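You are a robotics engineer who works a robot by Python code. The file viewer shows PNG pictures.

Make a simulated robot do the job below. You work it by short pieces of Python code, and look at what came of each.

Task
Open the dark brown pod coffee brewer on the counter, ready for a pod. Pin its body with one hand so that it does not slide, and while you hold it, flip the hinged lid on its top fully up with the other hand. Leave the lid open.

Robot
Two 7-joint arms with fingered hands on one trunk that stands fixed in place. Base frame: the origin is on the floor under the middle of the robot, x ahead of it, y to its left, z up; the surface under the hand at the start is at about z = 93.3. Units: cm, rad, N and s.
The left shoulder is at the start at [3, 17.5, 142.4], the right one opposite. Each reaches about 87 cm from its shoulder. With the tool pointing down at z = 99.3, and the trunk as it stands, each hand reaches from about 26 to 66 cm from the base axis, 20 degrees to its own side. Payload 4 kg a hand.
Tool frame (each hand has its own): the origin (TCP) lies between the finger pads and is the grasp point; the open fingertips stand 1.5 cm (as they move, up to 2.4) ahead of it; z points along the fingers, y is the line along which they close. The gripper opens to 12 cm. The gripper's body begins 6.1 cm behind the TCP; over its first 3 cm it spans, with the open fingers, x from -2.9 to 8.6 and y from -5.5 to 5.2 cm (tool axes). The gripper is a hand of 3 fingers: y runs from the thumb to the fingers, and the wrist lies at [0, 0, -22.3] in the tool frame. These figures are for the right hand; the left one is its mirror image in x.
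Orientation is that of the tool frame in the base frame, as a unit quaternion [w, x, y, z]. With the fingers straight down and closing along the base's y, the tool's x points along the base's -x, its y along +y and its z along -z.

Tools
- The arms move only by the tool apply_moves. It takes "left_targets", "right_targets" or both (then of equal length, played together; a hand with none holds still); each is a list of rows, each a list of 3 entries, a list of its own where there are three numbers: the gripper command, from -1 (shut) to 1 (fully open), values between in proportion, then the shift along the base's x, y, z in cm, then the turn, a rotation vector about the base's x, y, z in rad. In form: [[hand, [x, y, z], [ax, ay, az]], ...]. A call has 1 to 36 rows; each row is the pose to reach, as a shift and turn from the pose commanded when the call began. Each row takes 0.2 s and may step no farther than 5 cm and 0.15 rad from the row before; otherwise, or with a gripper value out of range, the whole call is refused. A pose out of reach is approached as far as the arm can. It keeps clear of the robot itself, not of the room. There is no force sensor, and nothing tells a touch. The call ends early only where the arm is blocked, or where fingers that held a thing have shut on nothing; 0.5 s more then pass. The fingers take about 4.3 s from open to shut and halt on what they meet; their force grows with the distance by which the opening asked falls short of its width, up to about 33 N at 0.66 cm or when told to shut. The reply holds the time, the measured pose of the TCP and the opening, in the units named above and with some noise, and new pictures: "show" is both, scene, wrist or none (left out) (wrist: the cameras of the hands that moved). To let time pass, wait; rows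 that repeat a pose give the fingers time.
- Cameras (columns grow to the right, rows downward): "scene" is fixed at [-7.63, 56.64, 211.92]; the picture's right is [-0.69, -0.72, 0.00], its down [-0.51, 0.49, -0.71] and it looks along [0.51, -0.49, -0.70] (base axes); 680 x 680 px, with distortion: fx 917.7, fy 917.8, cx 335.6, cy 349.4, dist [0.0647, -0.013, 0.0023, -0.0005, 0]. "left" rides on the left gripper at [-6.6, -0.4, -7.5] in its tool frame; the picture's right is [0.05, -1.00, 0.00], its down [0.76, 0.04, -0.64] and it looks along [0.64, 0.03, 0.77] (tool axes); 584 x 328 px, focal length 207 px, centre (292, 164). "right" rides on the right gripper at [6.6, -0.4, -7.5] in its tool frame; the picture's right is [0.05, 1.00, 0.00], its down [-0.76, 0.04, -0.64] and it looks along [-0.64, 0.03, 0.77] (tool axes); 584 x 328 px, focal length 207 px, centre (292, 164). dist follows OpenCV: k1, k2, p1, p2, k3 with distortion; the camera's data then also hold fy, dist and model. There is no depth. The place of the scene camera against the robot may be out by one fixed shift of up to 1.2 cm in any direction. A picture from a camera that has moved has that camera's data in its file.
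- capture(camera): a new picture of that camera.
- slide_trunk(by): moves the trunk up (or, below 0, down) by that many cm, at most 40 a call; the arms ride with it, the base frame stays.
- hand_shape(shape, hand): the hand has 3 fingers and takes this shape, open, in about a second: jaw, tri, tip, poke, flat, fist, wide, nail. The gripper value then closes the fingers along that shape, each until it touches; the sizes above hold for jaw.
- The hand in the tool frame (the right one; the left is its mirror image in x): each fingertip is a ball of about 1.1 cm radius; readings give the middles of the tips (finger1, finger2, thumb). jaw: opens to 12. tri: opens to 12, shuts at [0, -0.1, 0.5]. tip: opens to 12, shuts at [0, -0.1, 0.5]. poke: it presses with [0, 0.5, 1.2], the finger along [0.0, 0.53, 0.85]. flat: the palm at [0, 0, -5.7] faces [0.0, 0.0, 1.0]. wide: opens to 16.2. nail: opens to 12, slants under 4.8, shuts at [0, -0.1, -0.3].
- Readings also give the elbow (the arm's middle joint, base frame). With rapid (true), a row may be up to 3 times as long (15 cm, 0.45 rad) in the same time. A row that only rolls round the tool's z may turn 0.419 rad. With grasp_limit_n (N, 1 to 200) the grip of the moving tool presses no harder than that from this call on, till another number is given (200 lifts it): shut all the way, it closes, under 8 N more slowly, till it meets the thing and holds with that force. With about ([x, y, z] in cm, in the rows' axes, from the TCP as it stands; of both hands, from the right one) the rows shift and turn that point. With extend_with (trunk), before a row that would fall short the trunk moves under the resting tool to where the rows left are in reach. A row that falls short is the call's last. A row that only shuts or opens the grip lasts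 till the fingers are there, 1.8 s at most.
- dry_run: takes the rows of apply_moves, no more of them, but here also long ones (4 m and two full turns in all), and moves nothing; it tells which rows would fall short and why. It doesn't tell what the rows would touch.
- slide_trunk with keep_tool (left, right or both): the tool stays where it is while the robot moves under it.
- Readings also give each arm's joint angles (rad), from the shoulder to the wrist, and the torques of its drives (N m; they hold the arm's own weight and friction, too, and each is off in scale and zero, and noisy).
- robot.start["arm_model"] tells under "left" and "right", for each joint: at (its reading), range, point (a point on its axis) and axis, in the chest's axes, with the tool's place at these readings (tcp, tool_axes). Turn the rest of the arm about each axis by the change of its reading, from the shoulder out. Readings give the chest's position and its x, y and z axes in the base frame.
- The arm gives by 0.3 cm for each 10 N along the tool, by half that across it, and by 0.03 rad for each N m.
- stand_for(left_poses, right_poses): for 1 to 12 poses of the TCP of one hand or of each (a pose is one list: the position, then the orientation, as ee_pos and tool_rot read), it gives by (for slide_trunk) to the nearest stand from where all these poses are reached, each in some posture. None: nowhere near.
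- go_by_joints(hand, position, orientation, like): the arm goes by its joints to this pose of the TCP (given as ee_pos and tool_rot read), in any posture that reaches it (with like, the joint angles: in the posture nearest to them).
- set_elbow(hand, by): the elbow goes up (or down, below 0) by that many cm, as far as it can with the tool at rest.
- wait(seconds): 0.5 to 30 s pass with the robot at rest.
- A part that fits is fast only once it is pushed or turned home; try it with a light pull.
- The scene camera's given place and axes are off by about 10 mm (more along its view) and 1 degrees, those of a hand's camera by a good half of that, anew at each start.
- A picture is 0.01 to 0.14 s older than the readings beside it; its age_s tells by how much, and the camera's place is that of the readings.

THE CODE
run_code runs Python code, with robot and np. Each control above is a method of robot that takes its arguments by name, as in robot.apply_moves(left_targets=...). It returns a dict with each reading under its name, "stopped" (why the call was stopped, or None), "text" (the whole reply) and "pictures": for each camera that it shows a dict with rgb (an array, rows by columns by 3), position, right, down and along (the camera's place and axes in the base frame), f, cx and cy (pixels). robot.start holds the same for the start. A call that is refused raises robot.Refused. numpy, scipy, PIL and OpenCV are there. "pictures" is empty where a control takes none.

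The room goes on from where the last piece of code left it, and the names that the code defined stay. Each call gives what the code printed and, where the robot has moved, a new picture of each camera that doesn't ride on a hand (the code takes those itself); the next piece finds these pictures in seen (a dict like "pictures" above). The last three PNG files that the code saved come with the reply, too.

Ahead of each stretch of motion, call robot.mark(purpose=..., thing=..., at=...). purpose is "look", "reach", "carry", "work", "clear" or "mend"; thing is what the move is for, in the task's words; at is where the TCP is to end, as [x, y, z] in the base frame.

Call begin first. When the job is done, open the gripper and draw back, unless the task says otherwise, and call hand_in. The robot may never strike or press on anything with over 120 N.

Request:
begin()

```text
The code runs in /workdir/runs/start0.
time: 0.0
left_ee_pos: [42.27, 14.96, 153.47]
left_tool_rot: [0.0, 0.001, 1.0, 0.001]
left_gripper_width: 12.02
left_shape: jaw
left_fingertips: [[-1.53, 7.02, 0.49], [1.5, 7.1, 0.47], [-0.08, -7.19, 0.29]]
left_joint angles: [-0.377, 0.216, -0.044, 1.515, -0.321, 1.532, 1.936]
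left_joint torques: [-3.73, -6.33, 1.79, -6.29, -0.01, -0.03, 0.02]
left_elbow: [12.96, 24.93, 173.45]
right_ee_pos: [40.86, -18.49, 150.06]
right_tool_rot: [0.0, -0.001, 1.0, 0.0]
right_gripper_width: 11.98
right_shape: jaw
right_fingertips: [[1.49, 7.0, 0.43], [-1.47, 7.0, 0.54], [0.04, -7.22, 0.32]]
right_joint angles: [-0.234, 0.138, 0.009, 1.679, -0.344, 1.422, -1.26]
right_joint torques: [-3.23, -5.29, 2.52, -8.68, 0.07, 0.02, 0.07]
right_elbow: [10.65, -27.04, 173.66]
trunk travel left (down, up): [-48.6, 5.4]
chest position: [-0.04, 0.07, 142.37]
chest axes: [[1.0, 0.0, -0.0003], [0.0, 1.0, 0.0], [0.0003, 0.0, 1.0]]
at 0 s; pictures: scene
```

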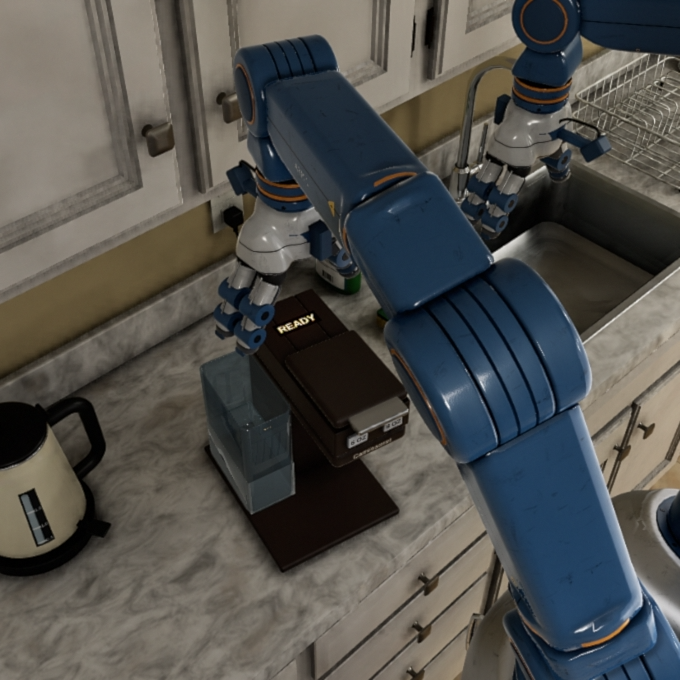

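```python
from PIL import Image
import json
print(robot.start.keys())
print(robot.start["arm_model"])
P={}
for c in ["scene","left","right"]:
    r=robot.capture(camera=c)
    p=r["pictures"][c]; P[c]=p
    print(c,{k:v for k,v in p.items() if k!='rgb'})
    im=Image.fromarray(p['rgb'])
    if c=="scene":
        im.save("scene0_raw.png")
        im=im.crop((170,260,450,600)).resize((1120,1360),Image.LANCZOS)
    else:
        im=im.resize((im.width*2,im.height*2),Image.LANCZOS)
    im.save(f"{c}0.png")
```

```text
dict_keys(['stopped', 'text', 'time', 'left_ee_pos', 'left_tool_rot', 'left_gripper_width', 'left_shape', 'left_fingertips', 'left_joint angles', 'left_joint torques', 'left_elbow', 'right_ee_pos', 'right_tool_rot', 'right_gripper_width', 'right_shape', 'right_fingertips', 'right_joint angles', 'right_joint torques', 'right_elbow', 'trunk travel left (down, up)', 'chest position', 'chest axes', 'pictures', 'arm_model'])
{'left': {'at': [-0.37682, 0.21625, -0.04433, 1.51425, -0.32079, 1.53188, 1.93592], 'range': [[-2.25147, 2.25147], [-1.46608, 2.05949], [-2.56563, 2.56563], [0.03491, 2.56563], [-2.86234, 2.86234], [-2.00713, 2.00713], [-3.00197, 3.00197]], 'point': [[2.96, 12.01, -15.01], [2.96, 17.5, 0.02], [4.94, 20.1, 9.45], [12.91, 24.84, 31.13], [22.61, 22.34, 34.16], [42.11, 14.89, 33.35], [42.12, 14.89, 26.35]], 'axis': [[-0.0003, 0.3429, 0.9394], [0.3681, 0.8735, -0.3187], [-0.1992, -0.2607, -0.9446], [0.3275, 0.8908, -0.315], [-0.9334, 0.3568, 0.0386], [0.357, 0.9341, 0.0001], [-0.0003, 0.0001, 1.0]], 'slides': [False, False, False, False, False, False, False], 'tcp': [42.12, 14.89, 11.1], 'tool_axes': [[-1.0, 0.0, -0.0003], [0.0, 1.0, -0.0001], [0.0003, -0.0001, -1.0]]}, 'right': {'at': [-0.2337, 0.13718, 0.00855, 1.67936, -0.34435, 1.42157, -1.25995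], 'range': [[-2.25147, 2.25147], [-1.46608, 2.05949], [-2.56563, 2.56563], [0.03491, 2.56563], [-2.86234, 2.86234], [-2.00713, 2.00713], [-3.00197, 3.00197]], 'point': [[2.96, -12.01, -15.01], [2.96, -17.5, 0.02], [4.28, -20.6, 9.42], [10.84, -26.84, 31.18], [20.94, -24.88, 33.08], [40.61, -18.56, 29.98], [40.62, -18.56, 22.98]], 'axis': [[0.0003, 0.3429, -0.9394], [-0.2317, 0.9138, 0.3335], [0.1328, -0.3099, 0.9415], [-0.2399, 0.9116, 0.3339], [0.9416, 0.3022, -0.1484], [-0.3056, 0.9522, 0.0], [0.0003, 0.0001, -1.0]], 'slides': [False, False, False, False, False, False, False], 'tcp': [40.62, -18.56, 7.72], 'tool_axes': [[-1.0, 0.0003, -0.0003], [0.0003, 1.0, 0.0001], [0.0003, 0.0001, -1.0]]}}
scene {'position': array([ -7.63,  56.64, 211.92]), 'right': array([-0.6889, -0.7248,  0.    ]), 'down': array([-0.5107,  0.4854, -0.7096]), 'along': array([ 0.5143, -0.4888, -0.7046]), 'f': 917.7, 'cx': 335.6, 'cy': 349.4, 'fy': 917.8, 'dist': array([ 0.0647, -0.013 ,  0.0023, -0.0005,  0.    ]), 'model': 'radial', 'age_s': 0.039}
left {'position': array([ 48.74,  14.52, 161.15]), 'right': array([-0.0528, -0.9986,  0.    ]), 'down': array([-0.7639,  0.0405,  0.6441]), 'along': array([-0.6431,  0.0341, -0.765 ]), 'f': 207.1, 'cx': 292.0, 'cy': 164.0, 'age_s': 0.044}
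right {'position': array([ 34.05, -18.99, 157.51]), 'right': array([-5.490e-02,  9.985e-01, -5.000e-04]), 'down': array([0.7647, 0.0423, 0.643 ]), 'along': array([ 0.6421,  0.0349, -0.7658]), 'f': 207.1, 'cx': 292.0, 'cy': 164.0, 'age_s': 0.029}
at 0 s; pictures: scene0.png, left0.png, right0.png
```

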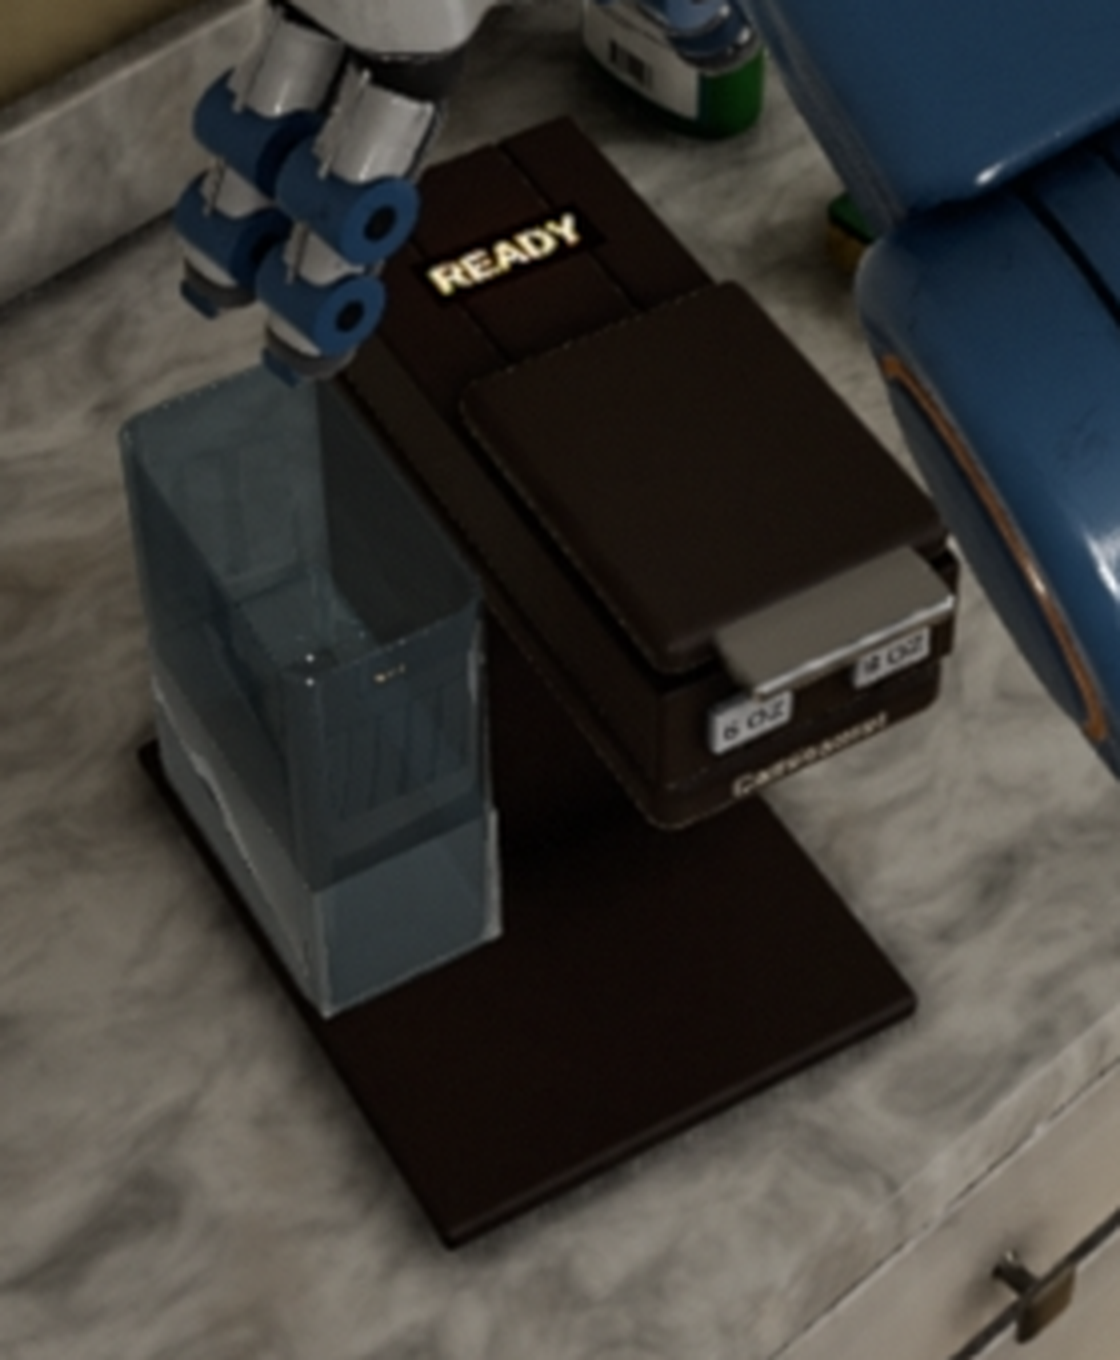

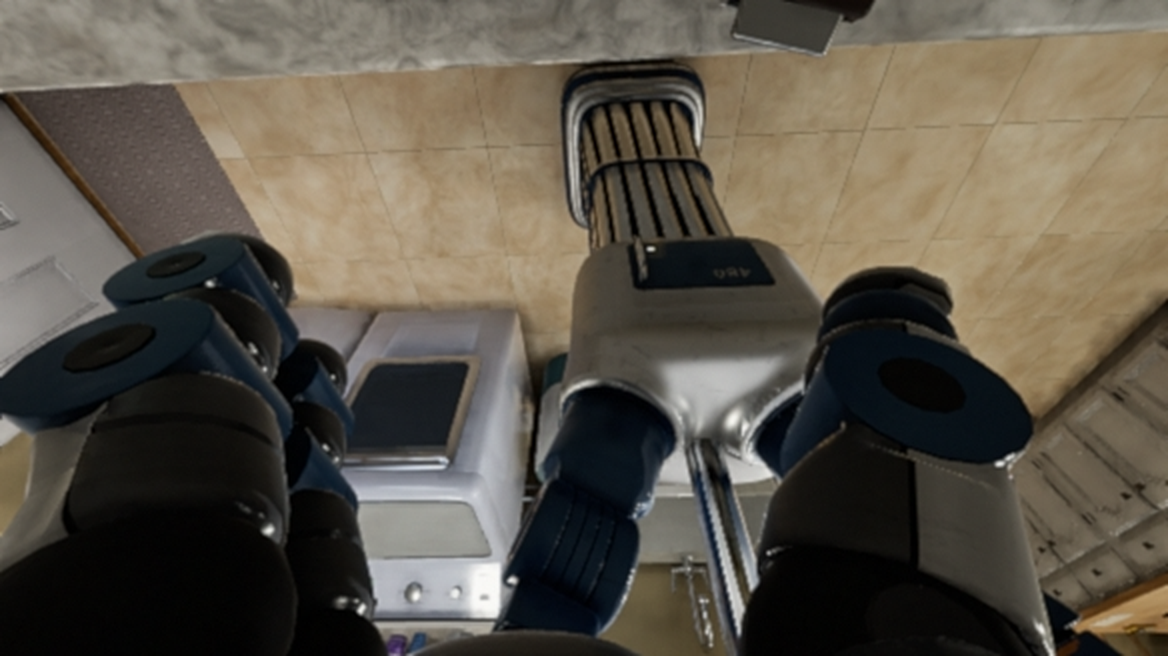

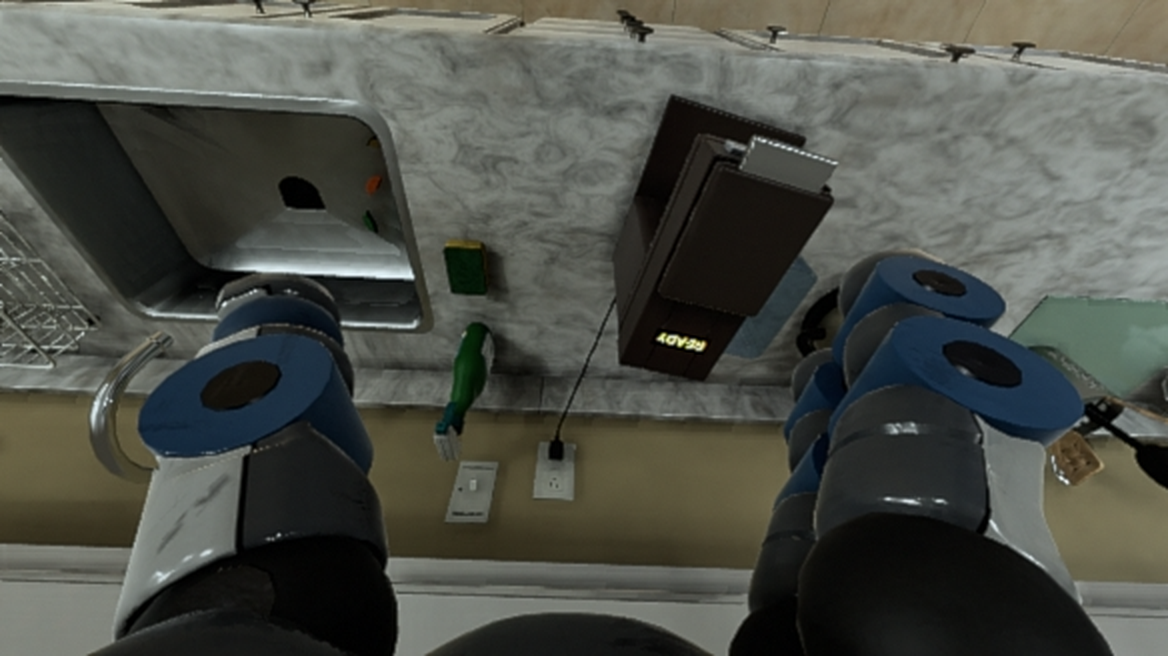

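```python
import cv2
from PIL import ImageDraw
def crop(p,box,s,name,gamma=0.55,grid=10):
    a=p['rgb'] if isinstance(p,dict) else p
    a=(255*(a/255.)**gamma).astype(np.uint8)
    im=Image.fromarray(a).crop(box); im=im.resize((im.width*s,im.height*s),Image.BICUBIC)
    d=ImageDraw.Draw(im)
    if grid:
        for u in range((box[0]//grid+1)*grid,box[2],grid):
            x=(u-box[0]+.5)*s; d.line([x,0,x,8],fill=(255,255,0)); d.text((x+2,8),str(u),fill=(255,255,0))
        for v in range((box[1]//grid+1)*grid,box[3],grid):
            y=(v-box[1]+.5)*s; d.line([0,y,8,y],fill=(255,255,0)); d.text((10,y-5),str(v),fill=(255,255,0))
    im.save(name); return im
def avgcap(c,n=8):
    ims=[]
    for i in range(n):
        p=robot.capture(camera=c)["pictures"][c]; ims.append(p['rgb'].astype(float))
    p=dict(p); p['rgb']=np.mean(ims,0); return p
P={c:avgcap(c,5) for c in ["scene","right","left"]}
crop(P['scene'],(240,280,430,480),6,"a.png")
crop(P['right'],(290,35,440,205),7,"b.png")
crop(P['left'],(340,0,460,50),8,"c.png")
```

```text
at 0 s; pictures: a.png, b.png, c.png
```

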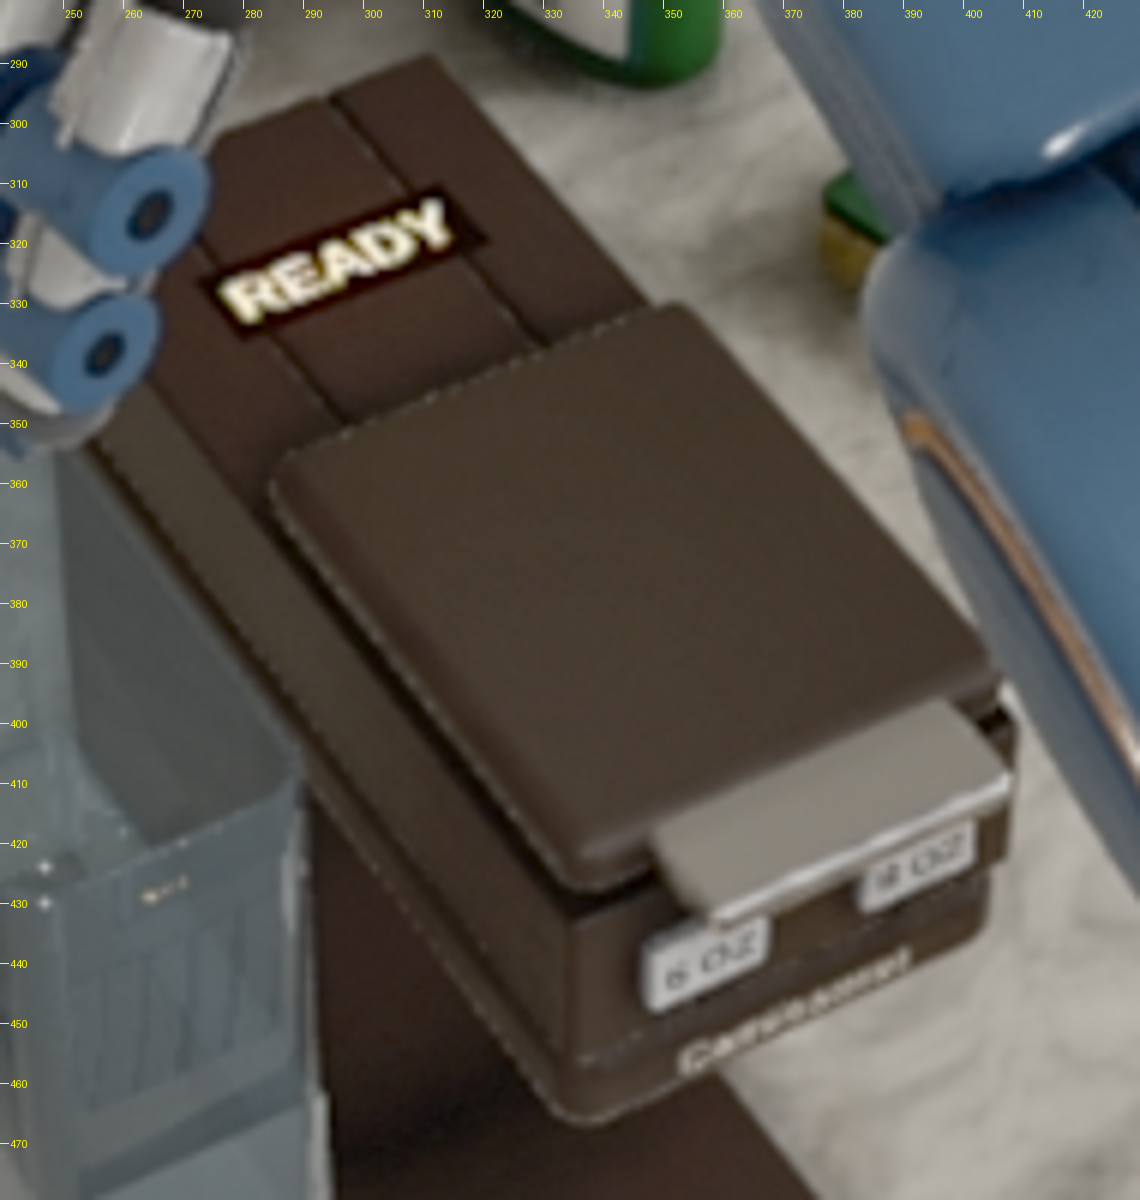

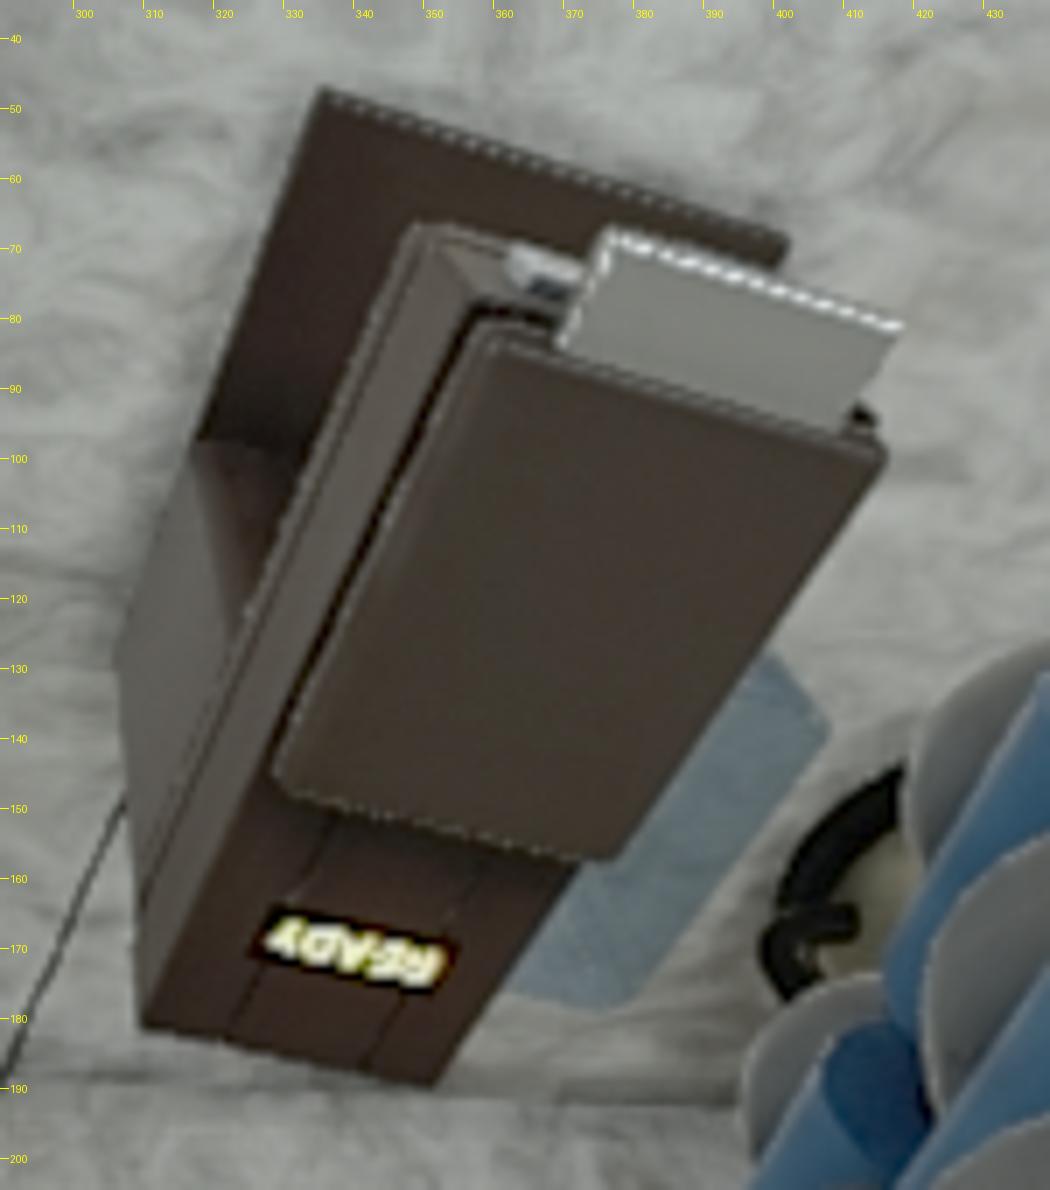

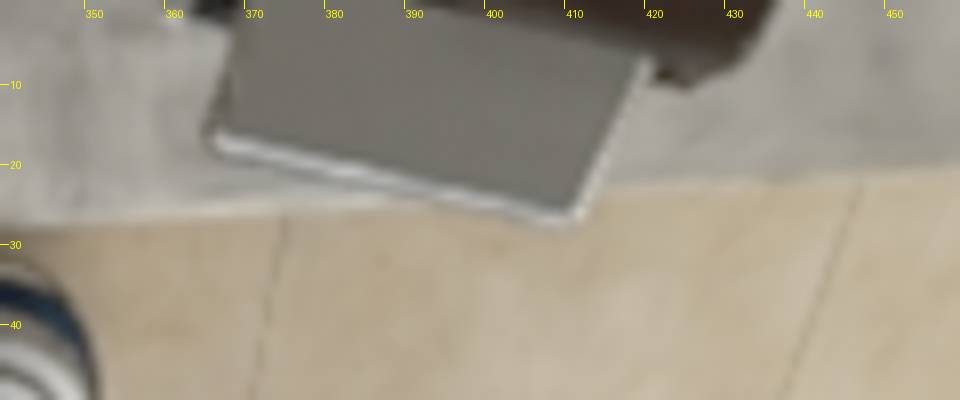

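```python
def ray(p,uv):
    if 'dist' in p and p['dist'] is not None:
        K=np.array([[p['f'],0,p['cx']],[0,p.get('fy',p['f']),p['cy']],[0,0,1]])
        x,y=cv2.undistortPoints(np.array([[uv]],float),K,np.array(p['dist'],float))[0,0]
    else:
        x,y=(uv[0]-p['cx'])/p['f'],(uv[1]-p['cy'])/p['f']
    d=p['along']+x*p['right']+y*p['down']; return np.array(p['position'],float),d/np.linalg.norm(d)
def proj(p,X):
    X=np.atleast_2d(X).astype(float)-p['position']
    c=np.stack([X@p['right'],X@p['down'],X@p['along']],1)
    K=np.array([[p['f'],0,p['cx']],[0,p.get('fy',p['f']),p['cy']],[0,0,1]])
    return cv2.projectPoints(c,np.zeros(3),np.zeros(3),K,np.array(p.get('dist',np.zeros(5)),float))[0][:,0]
def tri(obs):
    A=np.zeros((3,3));b=np.zeros(3);R=[ray(p,uv) for p,uv in obs]
    for o,d in R:
        M=np.eye(3)-np.outer(d,d);A+=M;b+=M@o
    X=np.linalg.solve(A,b)
    return X.round(2),[round(float(np.linalg.norm(np.cross(X-o,d))),2) for o,d in R]
def onz(p,uv,z):
    o,d=ray(p,uv);return (o+d*(z-o[2])/d[2]).round(2)
S,Rr,L=P['scene'],P['right'],P['left']
def sa(x,y):return (240+x/6-.5,280+y/6-.5)
def rb(x,y):return (290+x/7-.5,35+y/7-.5)
def lc(x,y):return (340+x/8-.5,y/8-.5)
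def s4(x,y):return (170+x/4-.5,260+y/4-.5)
pts={
'tabFL':[(S,sa(714,916)),(Rr,rb(903,325)),(L,lc(213,141))],
'tabFR':[(S,sa(1010,778)),(Rr,rb(610,236)),(L,lc(577,218))],
'tabBL':[(S,sa(655,828)),(Rr,rb(840,428))],
'tabBR':[(S,sa(945,700)),(Rr,rb(560,347)),(L,lc(648,60))],
'lidBR':[(S,sa(675,302)),(Rr,rb(282,790))],
'lidBL':[(S,sa(280,462)),(Rr,rb(612,862))],
'bodyBR':[(S,sa(430,54)),(Rr,rb(140,1027))],
'ready':[(S,sa(338,262)),(Rr,rb(355,951))],
'baseFR':[(S,s4(915,995)),(Rr,rb(322,90))],
'baseFL':[(S,s4(450,1238)),(Rr,rb(790,238))],
'tankFL':[(S,s4(300,680)),(Rr,rb(830,728))],
'tankBL':[(S,s4(122,425)),(Rr,rb(625,1008))],
'bodyFR':[(S,sa(1018,725)),(Rr,rb(478,305))],
}
for k,o in pts.items(): print(k,*tri(o))
for k in ['tabFL','tabFR']:
    o=pts[k]
    print(k,tri(o[:2]),tri(o[1:]),tri(o[::2]))
print(proj(S,[[42.27+1.53,14.96+7.02,153.47-.49],[42.27-1.5,14.96+7.1,153],[42.3,14.96-7.19,153.2],[40.86-1.49,-18.49+7,149.6],[40.86+1.47,-18.49+7,149.5],[40.86,-18.49-7.22,149.7]]))
crop(S,(200,150,380,370),5,"a.png")
crop(S,(450,80,630,260),5,"b.png")
```

```text
tabFL [ 44.79   2.9  122.1 ] [0.38, 0.31, 0.37]
tabFR [ 43.2   -4.64 121.89] [0.39, 0.27, 0.36]
tabBL [ 47.09   2.06 122.65] [0.25, 0.25]
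tabBR [ 45.69  -5.13 122.04] [0.4, 0.24, 0.38]
lidBR [ 58.75  -9.78 122.4 ] [0.16, 0.16]
lidBL [ 60.78   0.72 122.73] [0.28, 0.28]
bodyBR [ 70.47 -12.67 120.87] [0.26, 0.26]
ready [ 66.26  -5.82 121.06] [0.24, 0.24]
baseFR [45.12 -6.92 96.35] [0.25, 0.25]
baseFL [49.37 12.73 96.21] [0.31, 0.31]
tankFL [ 59.45   9.86 116.2 ] [0.1, 0.1]
tankBL [ 72.74   7.09 116.48] [0.3, 0.3]
bodyFR [ 45.06  -7.06 120.78] [0.08, 0.08]
tabFL (array([ 44.66,   2.67, 122.36]), [0.25, 0.25]) (array([ 44.76,   3.11, 121.42]), [0.08, 0.08]) (array([ 44.83,   3.15, 122.67]), [0.29, 0.29])
tabFR (array([ 43.13,  -4.83, 122.19]), [0.24, 0.24]) (array([ 43.13,  -4.55, 121.24]), [0.01, 0.01]) (array([ 43.22,  -4.27, 122.49]), [0.3, 0.3])
[[224.08067762 335.74122098]
 [244.32732547 352.80136793]
 [345.93278291 273.18282261]
 [489.79954792 232.91603558]
 [469.1691761  221.87895408]
 [557.8441144  175.47729221]]
at 0 s; pictures: a.png, b.png
```

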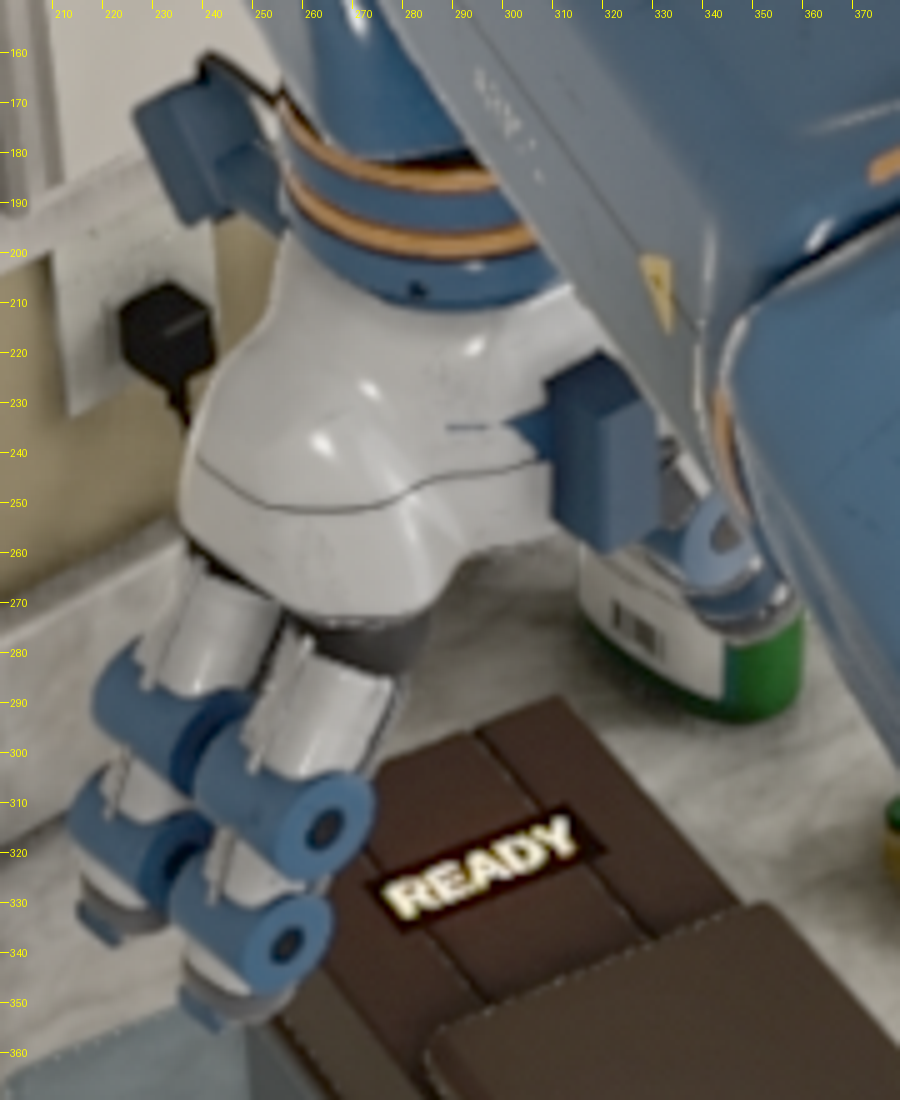

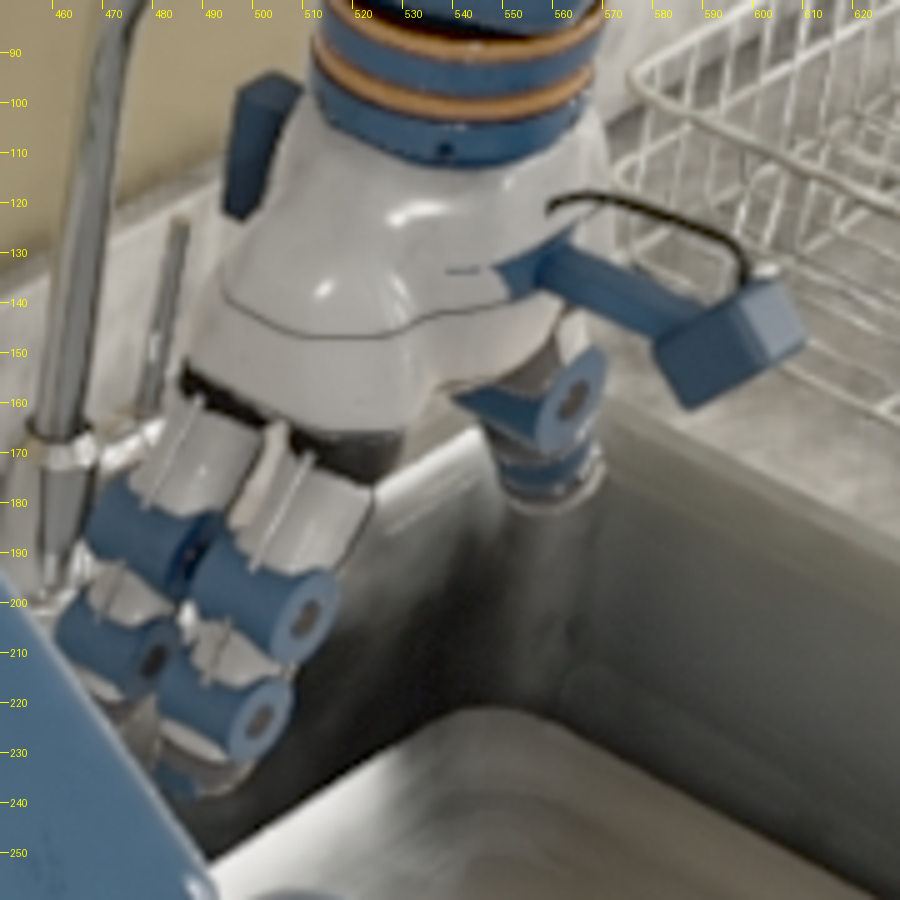

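```python
from scipy.spatial.transform import Rotation as Rot
from scipy.optimize import least_squares
def adj(p,q):
    p=dict(p);R=Rot.from_rotvec(q[3:]);p['position']=p['position']+q[:3]
    for k in['right','down','along']:p[k]=R.apply(p[k])
    return p
tips=np.array([[42.27+1.53,14.96+7.02,153.47-.49],[42.27-1.5,14.96+7.1,153],[42.3,14.96-7.19,153.2],[40.86-1.49,-18.49+7,149.6],[40.86,-18.49-7.22,149.7]])
tuv=np.array([[226,328],[247,345.5],[348,267],[492,230],[560,172]])
keys=list(pts)
def res(q):
    C={id(S):adj(S,q[:6]),id(Rr):adj(Rr,q[6:12]),id(L):adj(L,q[12:18])}
    X=q[18:].reshape(-1,3);r=[]
    for k,x in zip(keys,X):
        w=1 if k in('tabFL','tabFR','ready','bodyBR','baseFR','baseFL','tabBR') else .4
        for p,uv in pts[k]: r+=list(w*(proj(C[id(p)],x)[0]-uv)/(1.0 if p is S else .5))
    r+=list(((proj(C[id(S)],tips)-tuv)/3).ravel())
    r+=list(q[:3]/.7)+list(q[3:6]/.012)+list(q[6:9]/.35)+list(q[9:12]/.007)+list(q[12:15]/.35)+list(q[15:18]/.007)
    D=dict(zip(keys,X))
    r+=[(D['tabFL'][2]-D['tabFR'][2])/.1,(D['baseFL'][2]-D['baseFR'][2])/.1,(D['ready'][2]-D['bodyBR'][2])/.2]
    return np.array(r)
q0=np.r_[np.zeros(18),np.concatenate([tri(pts[k])[0] for k in keys])]
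sol=least_squares(res,q0);print(sol.cost,sol.x[:18].round(3))
S2,R2,L2=adj(S,sol.x[:6]),adj(Rr,sol.x[6:12]),adj(L,sol.x[12:18])
D=dict(zip(keys,sol.x[18:].reshape(-1,3)))
d=D['baseFL']-D['baseFR'];yaw=np.arctan2(-d[0],d[1]);print(np.degrees(yaw))
U=np.array([np.cos(yaw),np.sin(yaw),0]);V=np.array([-np.sin(yaw),np.cos(yaw),0]);Z=np.array([0,0,1.])
O=(D['tabFL']+D['tabFR'])/2;O[2]=0
def loc(X):X=np.array(X)-O;return np.array([X@U,X@V,X[2]]).round(2)
def W(u,v,z):return O+u*U+v*V+z*Z
for k in keys:print(k,D[k].round(2),loc(D[k]))
zb=D['baseFL'][2]
print('tower front right bottom',loc(onz(R2,rb(193,440),zb)),'back right bottom',loc(onz(R2,rb(115,655),zb-1)))
# cabinet lower edge: intersect two planes
def plane(p,a,b):
    o,d1=ray(p,a);_,d2=ray(p,b);n=np.cross(d1,d2);n/=np.linalg.norm(n);return n,n@o
n1,c1=plane(S2,(0,301),(200,205));n2,c2=plane(R2,(200,279),(370,285))
for y in(-30,0,30):
    print('cab',y,np.linalg.solve([[n1[0],n1[2]],[n2[0],n2[2]]],[c1-n1[1]*y,c2-n2[1]*y]))
print('sponge',onz(R2,(233,135),96),'bottle',onz(R2,(239,168),93.3),onz(S2,(345,285),93.3))
print('counter edge',onz(S2,(300,650),93.3),onz(S2,(470,505),93.3))
crop(S,(0,0,450,340),3,"a.png",grid=20)
crop(S,(190,340,420,590),5,"b.png",gamma=.4)
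crop(Rr,(180,30,440,328),4,"c.png",gamma=.5,grid=20)
```

```text
2.825026209715167 [-0.225  0.449 -0.085 -0.001  0.004  0.004  0.159  0.154 -0.175  0.
  0.    -0.002 -0.035 -0.069  0.109 -0.002  0.001  0.002]
-12.032465548423566
tabFL [ 44.78   2.97 121.69] [  0.     3.87 121.69]
tabFR [ 43.16  -4.6  121.66] [ -0.    -3.87 121.66]
tabBL [ 47.18   2.34 122.05] [  2.49   3.76 122.05]
tabBR [ 45.67  -5.09 121.76] [  2.56  -3.82 121.76]
lidBR [ 58.98  -9.59 121.78] [ 16.51  -5.45 121.78]
lidBL [ 60.97   0.99 122.11] [ 16.25   5.31 122.11]
bodyBR [ 70.69 -12.48 120.29] [ 28.57  -5.84 120.29]
ready [ 66.54  -5.6  120.35] [2.3070e+01 3.0000e-02 1.2035e+02]
baseFR [45.2  -6.75 95.44] [ 2.44 -5.54 95.44]
baseFL [49.42 13.04 95.44] [ 2.44 14.69 95.44]
tankFL [ 59.63  10.18 115.54] [ 13.03  14.02 115.54]
tankBL [ 72.99   7.39 115.79] [ 26.67  14.07 115.79]
bodyFR [ 45.22  -6.84 120.15] [  2.48  -5.63 120.15]
tower front right bottom [16.58 -5.68 95.44] back right bottom [28.27 -5.51 94.44]
cab -30 [ 70.99770941 143.57454181]
cab 0 [ 71.51106536 143.75876639]
cab 30 [ 72.02442131 143.94299096]
sponge [ 73.65 -37.21  96.  ] bottle [ 91.21 -37.61  93.3 ] [ 90.08 -38.49  93.3 ]
counter edge [39.28 18.68 93.3 ] [ 38.98 -16.56  93.3 ]
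at 0 s; pictures: a.png, b.png, c.png
```

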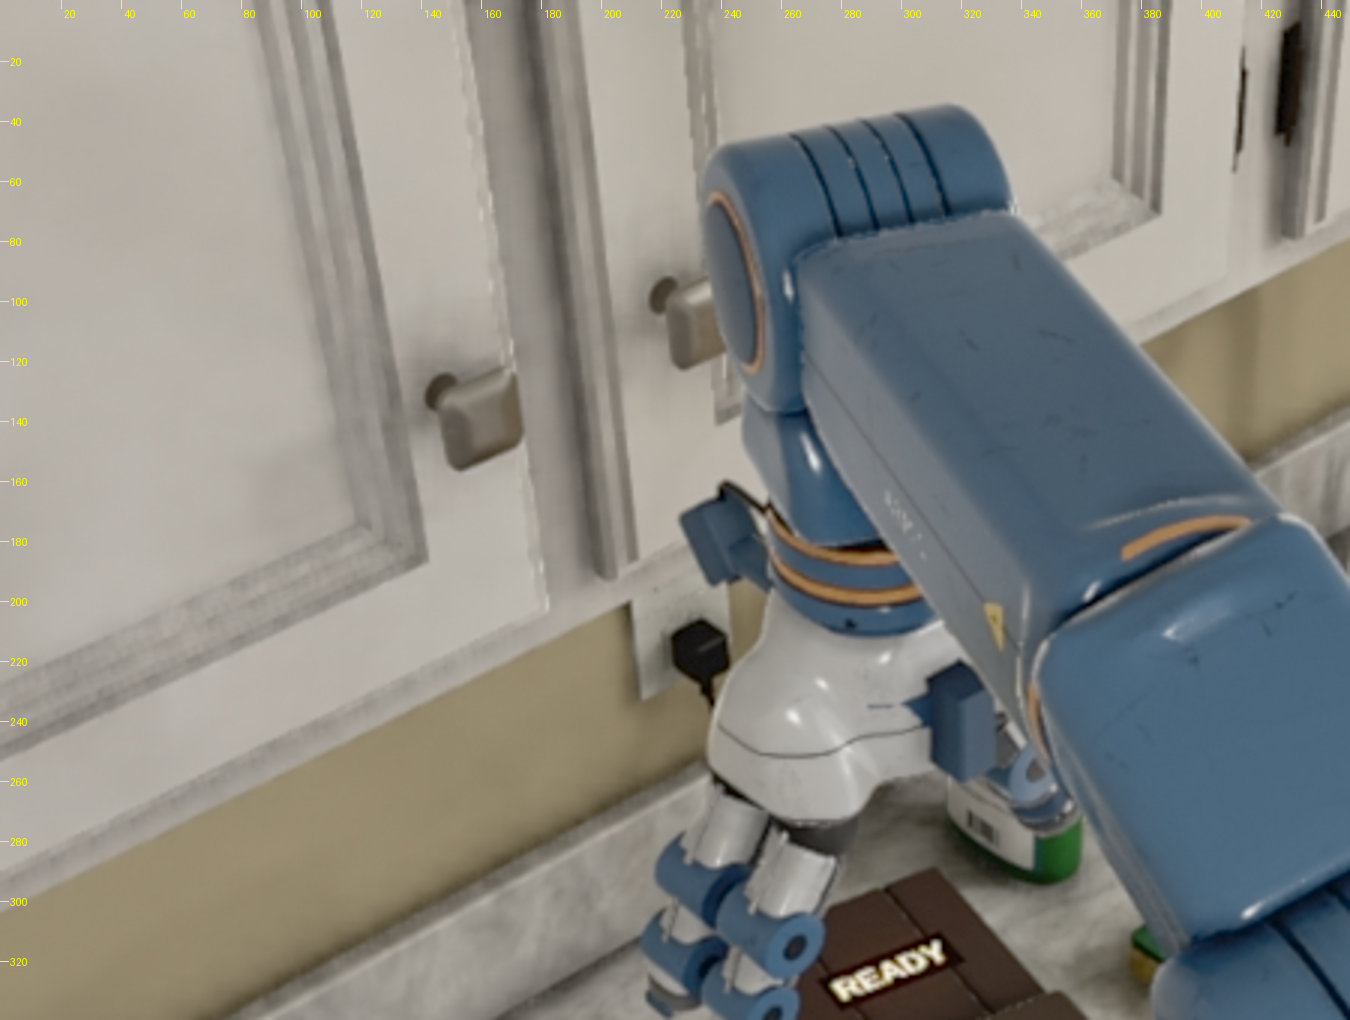

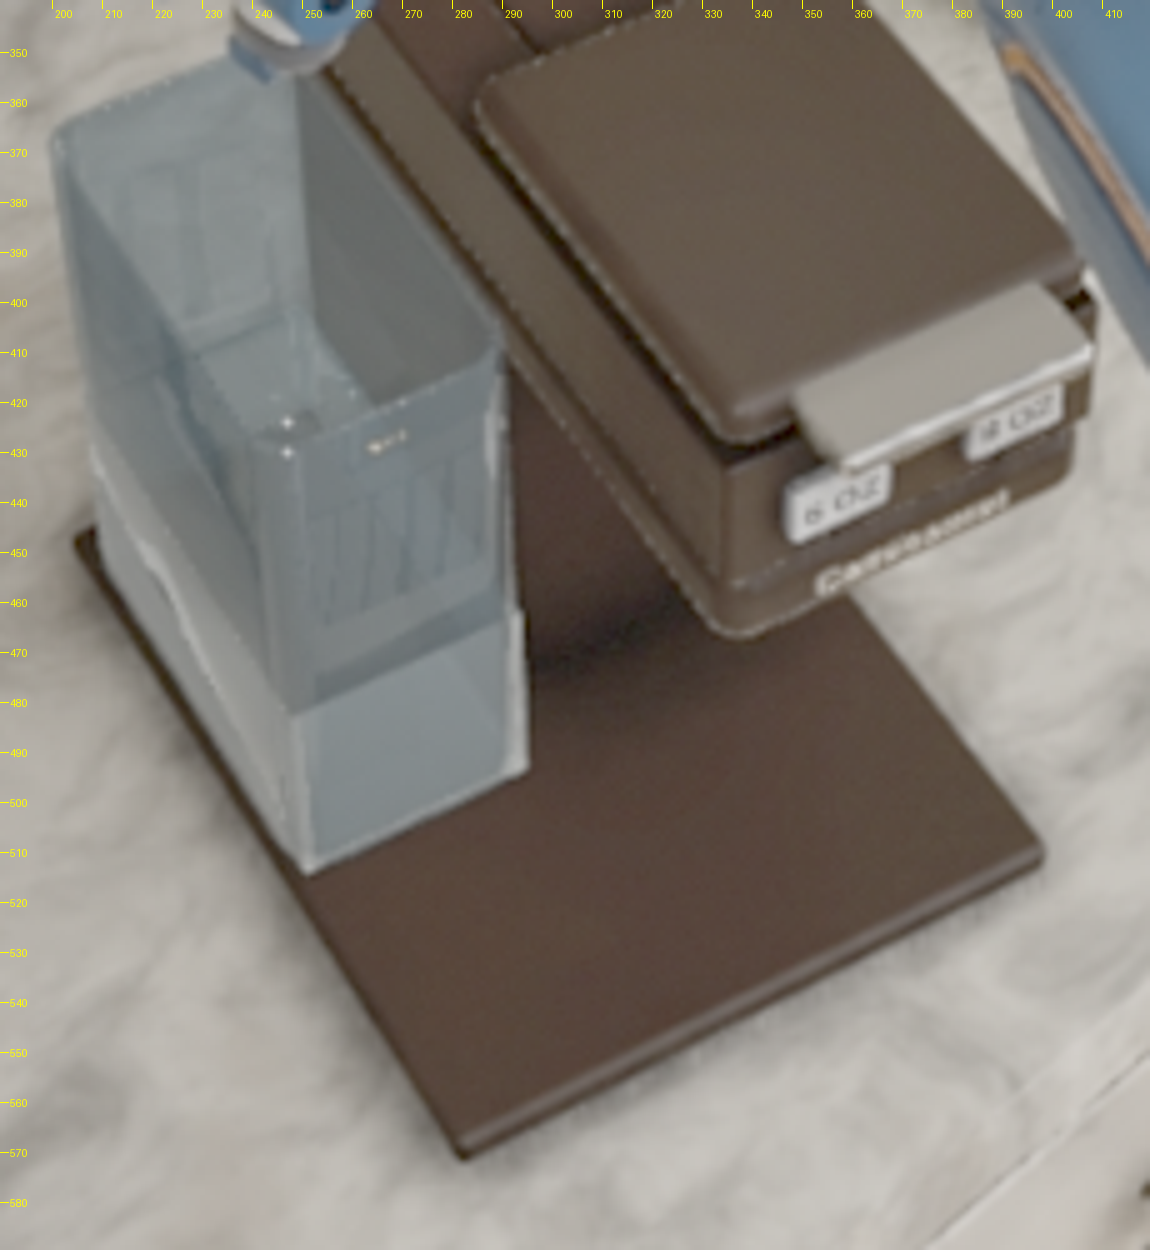

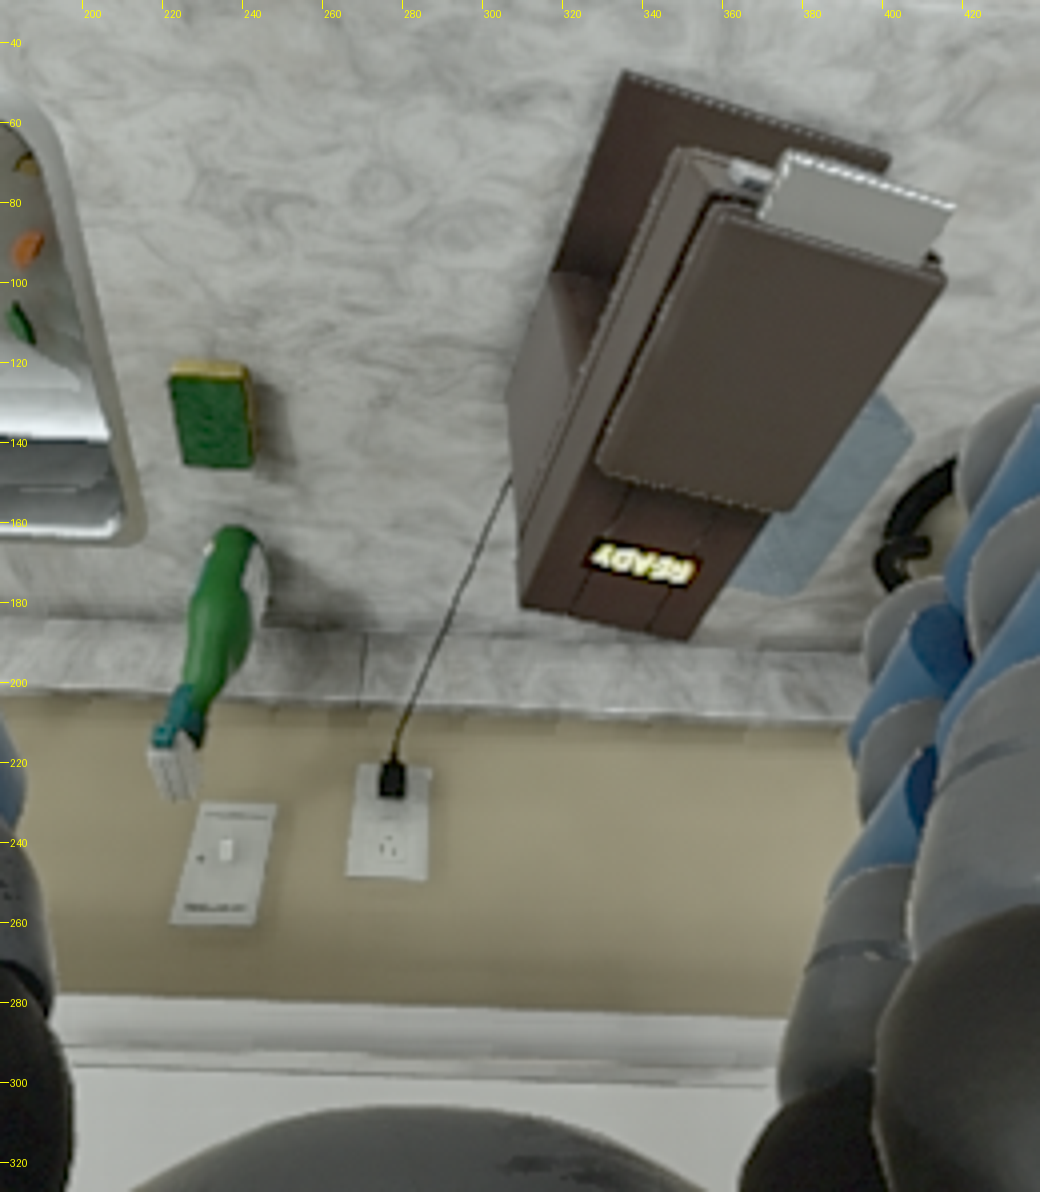

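```python
def onplane(p,uv,n,c):
    o,d=ray(p,uv);return o+d*(c-n@o)/(n@d)
def q2R(q):return Rot.from_quat([q[1],q[2],q[3],q[0]])
def R2q(R):q=R.as_quat();return [q[3],q[0],q[1],q[2]]
st=robot.start
Rt=q2R(st['right_tool_rot']);pt=np.array(st['right_ee_pos']);nx=Rt.apply([1,0,0])
for p,uv,x in[(Rr,(470,141),2.9),(Rr,(491,181.5),2.9),(Rr,(120,193),1.45),(S2,(501,223.5),2.9),(S2,(510.5,202.5),2.9),(S2,(564,159),1.45)]:
    print(Rt.inv().apply(onplane(p,uv,nx,nx@pt+x)-pt).round(2))
# front face features
for nm,uv,u in[('b6 TL',sa(645,948),2.0),('b6 BL',sa(655,1012),2.0),('b6 BR',sa(768,962),2.0),('b8 BL',sa(865,912),2.0),('b8 BR',sa(975,865),2.0),('head FL top',sa(568,915),2.5),('head FL bot',sa(575,1125),2.6),('lid FL bot',sa(575,890),2.6)]:
    print(nm,loc(onplane(S2,uv,U,U@O+u)))
AM=st['arm_model']
def fk(side,q,chest=np.array([0,0,142.37])):
    m=AM[side];R=Rot.identity();t=np.zeros(3);J=[]
    for i in range(7):
        p=np.array(m['point'][i]);a=np.array(m['axis'][i]);J.append(R.apply(p)+t+chest)
        r=Rot.from_rotvec(a/np.linalg.norm(a)*(q[i]-m['at'][i]))
        t=t+R.apply(p-r.apply(p));R=R*r
    return R.apply(m['tcp'])+t+chest,R*Rot.from_matrix(np.array(m['tool_axes']).T),np.array(J)
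def ik(side,pos,R,q0,cz=142.37):
    rg=np.array(AM[side]['range']);ch=np.array([0,0,cz])
    def f(q):
        p,r,_=fk(side,q,ch);return np.r_[p-pos,30*(r*R.inv()).as_rotvec(),.05*(q-q0)]
    s=least_squares(f,np.clip(q0,rg[:,0]+.01,rg[:,1]-.01),bounds=(rg[:,0],rg[:,1]))
    return s.x,np.linalg.norm(s.fun[:6]),fk(side,s.x,ch)[2]
def frame(z,y):
    z=z/np.linalg.norm(z);y=y-z*(y@z);y/=np.linalg.norm(y);return Rot.from_matrix(np.stack([np.cross(y,z),y,z],1))
def track(side,p0,R0,p1,R1,q,cz,n=8):
    for s in np.linspace(0,1,n+1)[1:]:
        q,e,J=ik(side,p0+(p1-p0)*s,Rot.from_rotvec((R1*R0.inv()).as_rotvec()*s)*R0,q,cz)
    return q,e,J
c,s_=lambda d:np.cos(np.radians(d)),lambda d:np.sin(np.radians(d))
for dz in(0,-10,-18):
  for tilt in(10,25):
    for sg in(1,-1):
        R=frame(c(tilt)*V-s_(tilt)*Z,sg*U)
        q,e,J=track('right',pt+[0,0,dz],Rt,W(22.4,-4,108),R,np.array(st['right_joint angles']),142.37+dz)
        print(dz,tilt,sg,q.round(2),round(e,2),J[3].round(0),J[5].round(0))
```

```text
[ 2.9   6.3  -1.05]
[ 2.9   5.46 -3.21]
[ 1.45 -5.83 -2.89]
[ 2.9   7.45 -1.24]
[ 2.9   6.32 -3.44]
[ 1.45 -5.13 -3.02]
b6 TL [  2.     4.29 118.88]
b6 BL [  2.     3.99 116.49]
b6 BR [  2.     1.02 116.35]
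b8 BL [  2.    -1.57 116.48]
b8 BR [  2.    -4.57 116.29]
head FL top [  2.5    5.95 120.51]
head FL bot [  2.6    5.68 112.92]
lid FL bot [  2.6    5.72 121.09]
0 10 1 [ 0.38  1.83  0.02  0.22  1.03  1.41 -0.57] 1.66 [ 32. -24. 127.] [ 59. -30. 113.]
0 10 -1 [ 0.8   2.06  1.84  0.93 -1.18  1.18 -3.  ] 6.34 [ 26. -30. 122.] [ 57. -29. 118.]
0 25 1 [ 0.35  1.68  0.13  0.42  0.71  1.23 -0.51] 0.0 [ 34. -25. 132.] [ 61. -29. 117.]
0 25 -1 [ 0.69  2.06  1.98  0.84 -1.46  1.27 -3.  ] 2.58 [ 28. -28. 123.] [ 59. -28. 119.]
-10 10 1 [ 0.39  1.47  0.18  0.71  0.91  1.29 -0.62] 0.0 [ 34. -29. 128.] [ 60. -31. 112.]
-10 10 -1 [ 0.67  2.06  2.18  0.87 -1.32  1.38 -3.  ] 1.43 [ 29. -28. 114.] [ 59. -30. 113.]
-10 25 1 [ 0.31  1.31  0.1   0.89  0.8   1.12 -0.55] 0.0 [ 35. -28. 134.] [ 61. -29. 117.]
-10 25 -1 [ 0.7   1.74  1.54  0.89 -0.91  1.15 -3.  ] 0.0 [ 30. -33. 121.] [ 61. -29. 117.]
-18 10 1 [ 0.35  1.25  0.16  0.94  0.97  1.26 -0.61] 0.0 [ 34. -30. 128.] [ 60. -31. 112.]
-18 10 -1 [ 0.73  1.78  1.73  0.94 -0.82  1.2  -3.  ] 0.0 [ 30. -33. 112.] [ 60. -31. 112.]
-18 25 1 [ 0.26  1.13  0.07  1.01  0.83  1.13 -0.48] 0.0 [ 34. -29. 132.] [ 61. -29. 117.]
-18 25 -1 [ 0.68  1.45  1.23  1.01 -0.49  1.03 -3.  ] 0.0 [ 31. -36. 121.] [ 61. -29. 117.]
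at 0 s; pictures: none, as the robot has not moved
```

```python
Lt=q2R(st['left_tool_rot']);pl=np.array(st['left_ee_pos'])
def Lori(yawd,tilt):
    h=c(yawd)*U-s_(yawd)*V
    return frame(c(tilt)*h-s_(tilt)*Z,Z)
for dz in(-10,):
  for yw in(0,15,30):
    for tilt in(15,25):
        R=Lori(yw,tilt);p1=W(-4,0,119)
        q,e,J=track('left',pl+[0,0,dz],Lt,p1,R,np.array(st['left_joint angles']),142.37+dz)
        print(dz,yw,tilt,q.round(2),round(e,2),J[3].round(0),J[5].round(0),round((R*Lt.inv()).magnitude(),2))
        q,e,J=track('left',p1,R,W(18,0,136),R,q,142.37+dz)
        print('     end',q.round(2),round(e,2),J[3].round(0),J[5].round(0))
RR=frame(c(10)*V-s_(10)*Z,U)
r=robot.stand_for(left_poses=[list(W(-4,0,119))+R2q(Lori(15,20)),list(W(20,0,136))+R2q(Lori(15,20))],right_poses=[list(W(22.4,-3.7,108))+R2q(RR),list(W(22.4,-13,109.5))+R2q(RR)])
print(r['text'])
print('cord',[loc(onplane(R2,(307,149),U,U@O+u)) for u in(29,32,35,38)], proj(R2,[W(28.5,0,z) for z in (95,98,101)]))
```

```text
-10 0 15 [-0.64  0.96 -0.06  2.57 -2.66  1.58  3.  ] 2.98 [ 27.   7. 154.] [ 21.   2. 124.] 2.09
     end [-0.71  0.61 -0.28  1.92 -2.63  0.62  2.63] 0.0 [ 20.  14. 161.] [ 41.  -0. 142.]
-10 0 25 [-0.83  0.78 -0.23  2.57 -2.61  1.15  3.  ] 2.78 [ 21.   7. 159.] [ 22.   2. 128.] 2.02
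     end [-0.95  0.64 -0.6   1.83 -2.44  0.28  2.58] 0.0 [ 18.  10. 162.] [ 42.  -0. 145.]
-10 15 15 [-0.7   0.94 -0.18  2.57 -2.86  1.5   3.  ] 5.94 [ 26.   6. 154.] [ 22.   3. 124.] 2.28
     end [ 0.56  1.55  1.69  1.93 -2.57  1.12  0.89] 0.0 [ 33.  31. 128.] [ 42.   5. 142.]
-10 15 25 [ 0.61  1.1   0.99  2.57 -2.86  1.22  1.82] 3.87 [ 30.  36. 140.] [ 26.   8. 128.] 2.23
     end [ 0.15  0.64  0.72  1.84 -2.23  0.45  1.65] 0.0 [ 25.  27. 156.] [ 44.   5. 145.]
-10 30 15 [ 1.23  1.72  1.24  2.57 -2.86  0.81  0.86] 2.32 [ 17.  43. 116.] [ 27.  15. 124.] 2.48
     end [ 0.64  1.22  1.46  1.85 -2.23  0.58  0.86] 0.0 [ 30.  36. 137.] [ 46.  10. 142.]
-10 30 25 [ 0.94  1.16  1.14  2.57 -2.86  0.79  1.46] 2.18 [ 24.  43. 136.] [ 28.  14. 128.] 2.44
     end [ 0.36  0.72  0.9   1.76 -1.8   0.21  0.95] 0.0 [ 26.  31. 153.] [ 47.   9. 145.]
by: -40.0
cord [array([ 29.  ,  -5.55, 105.81]), array([ 32.  ,  -4.33, 101.37]), array([35.  , -3.11, 96.92]), array([38.  , -1.9 , 92.48])] [[320.875066   133.06365634]
 [321.81839535 137.75409402]
 [322.82573466 142.76280307]]
at 0 s; pictures: scene
```

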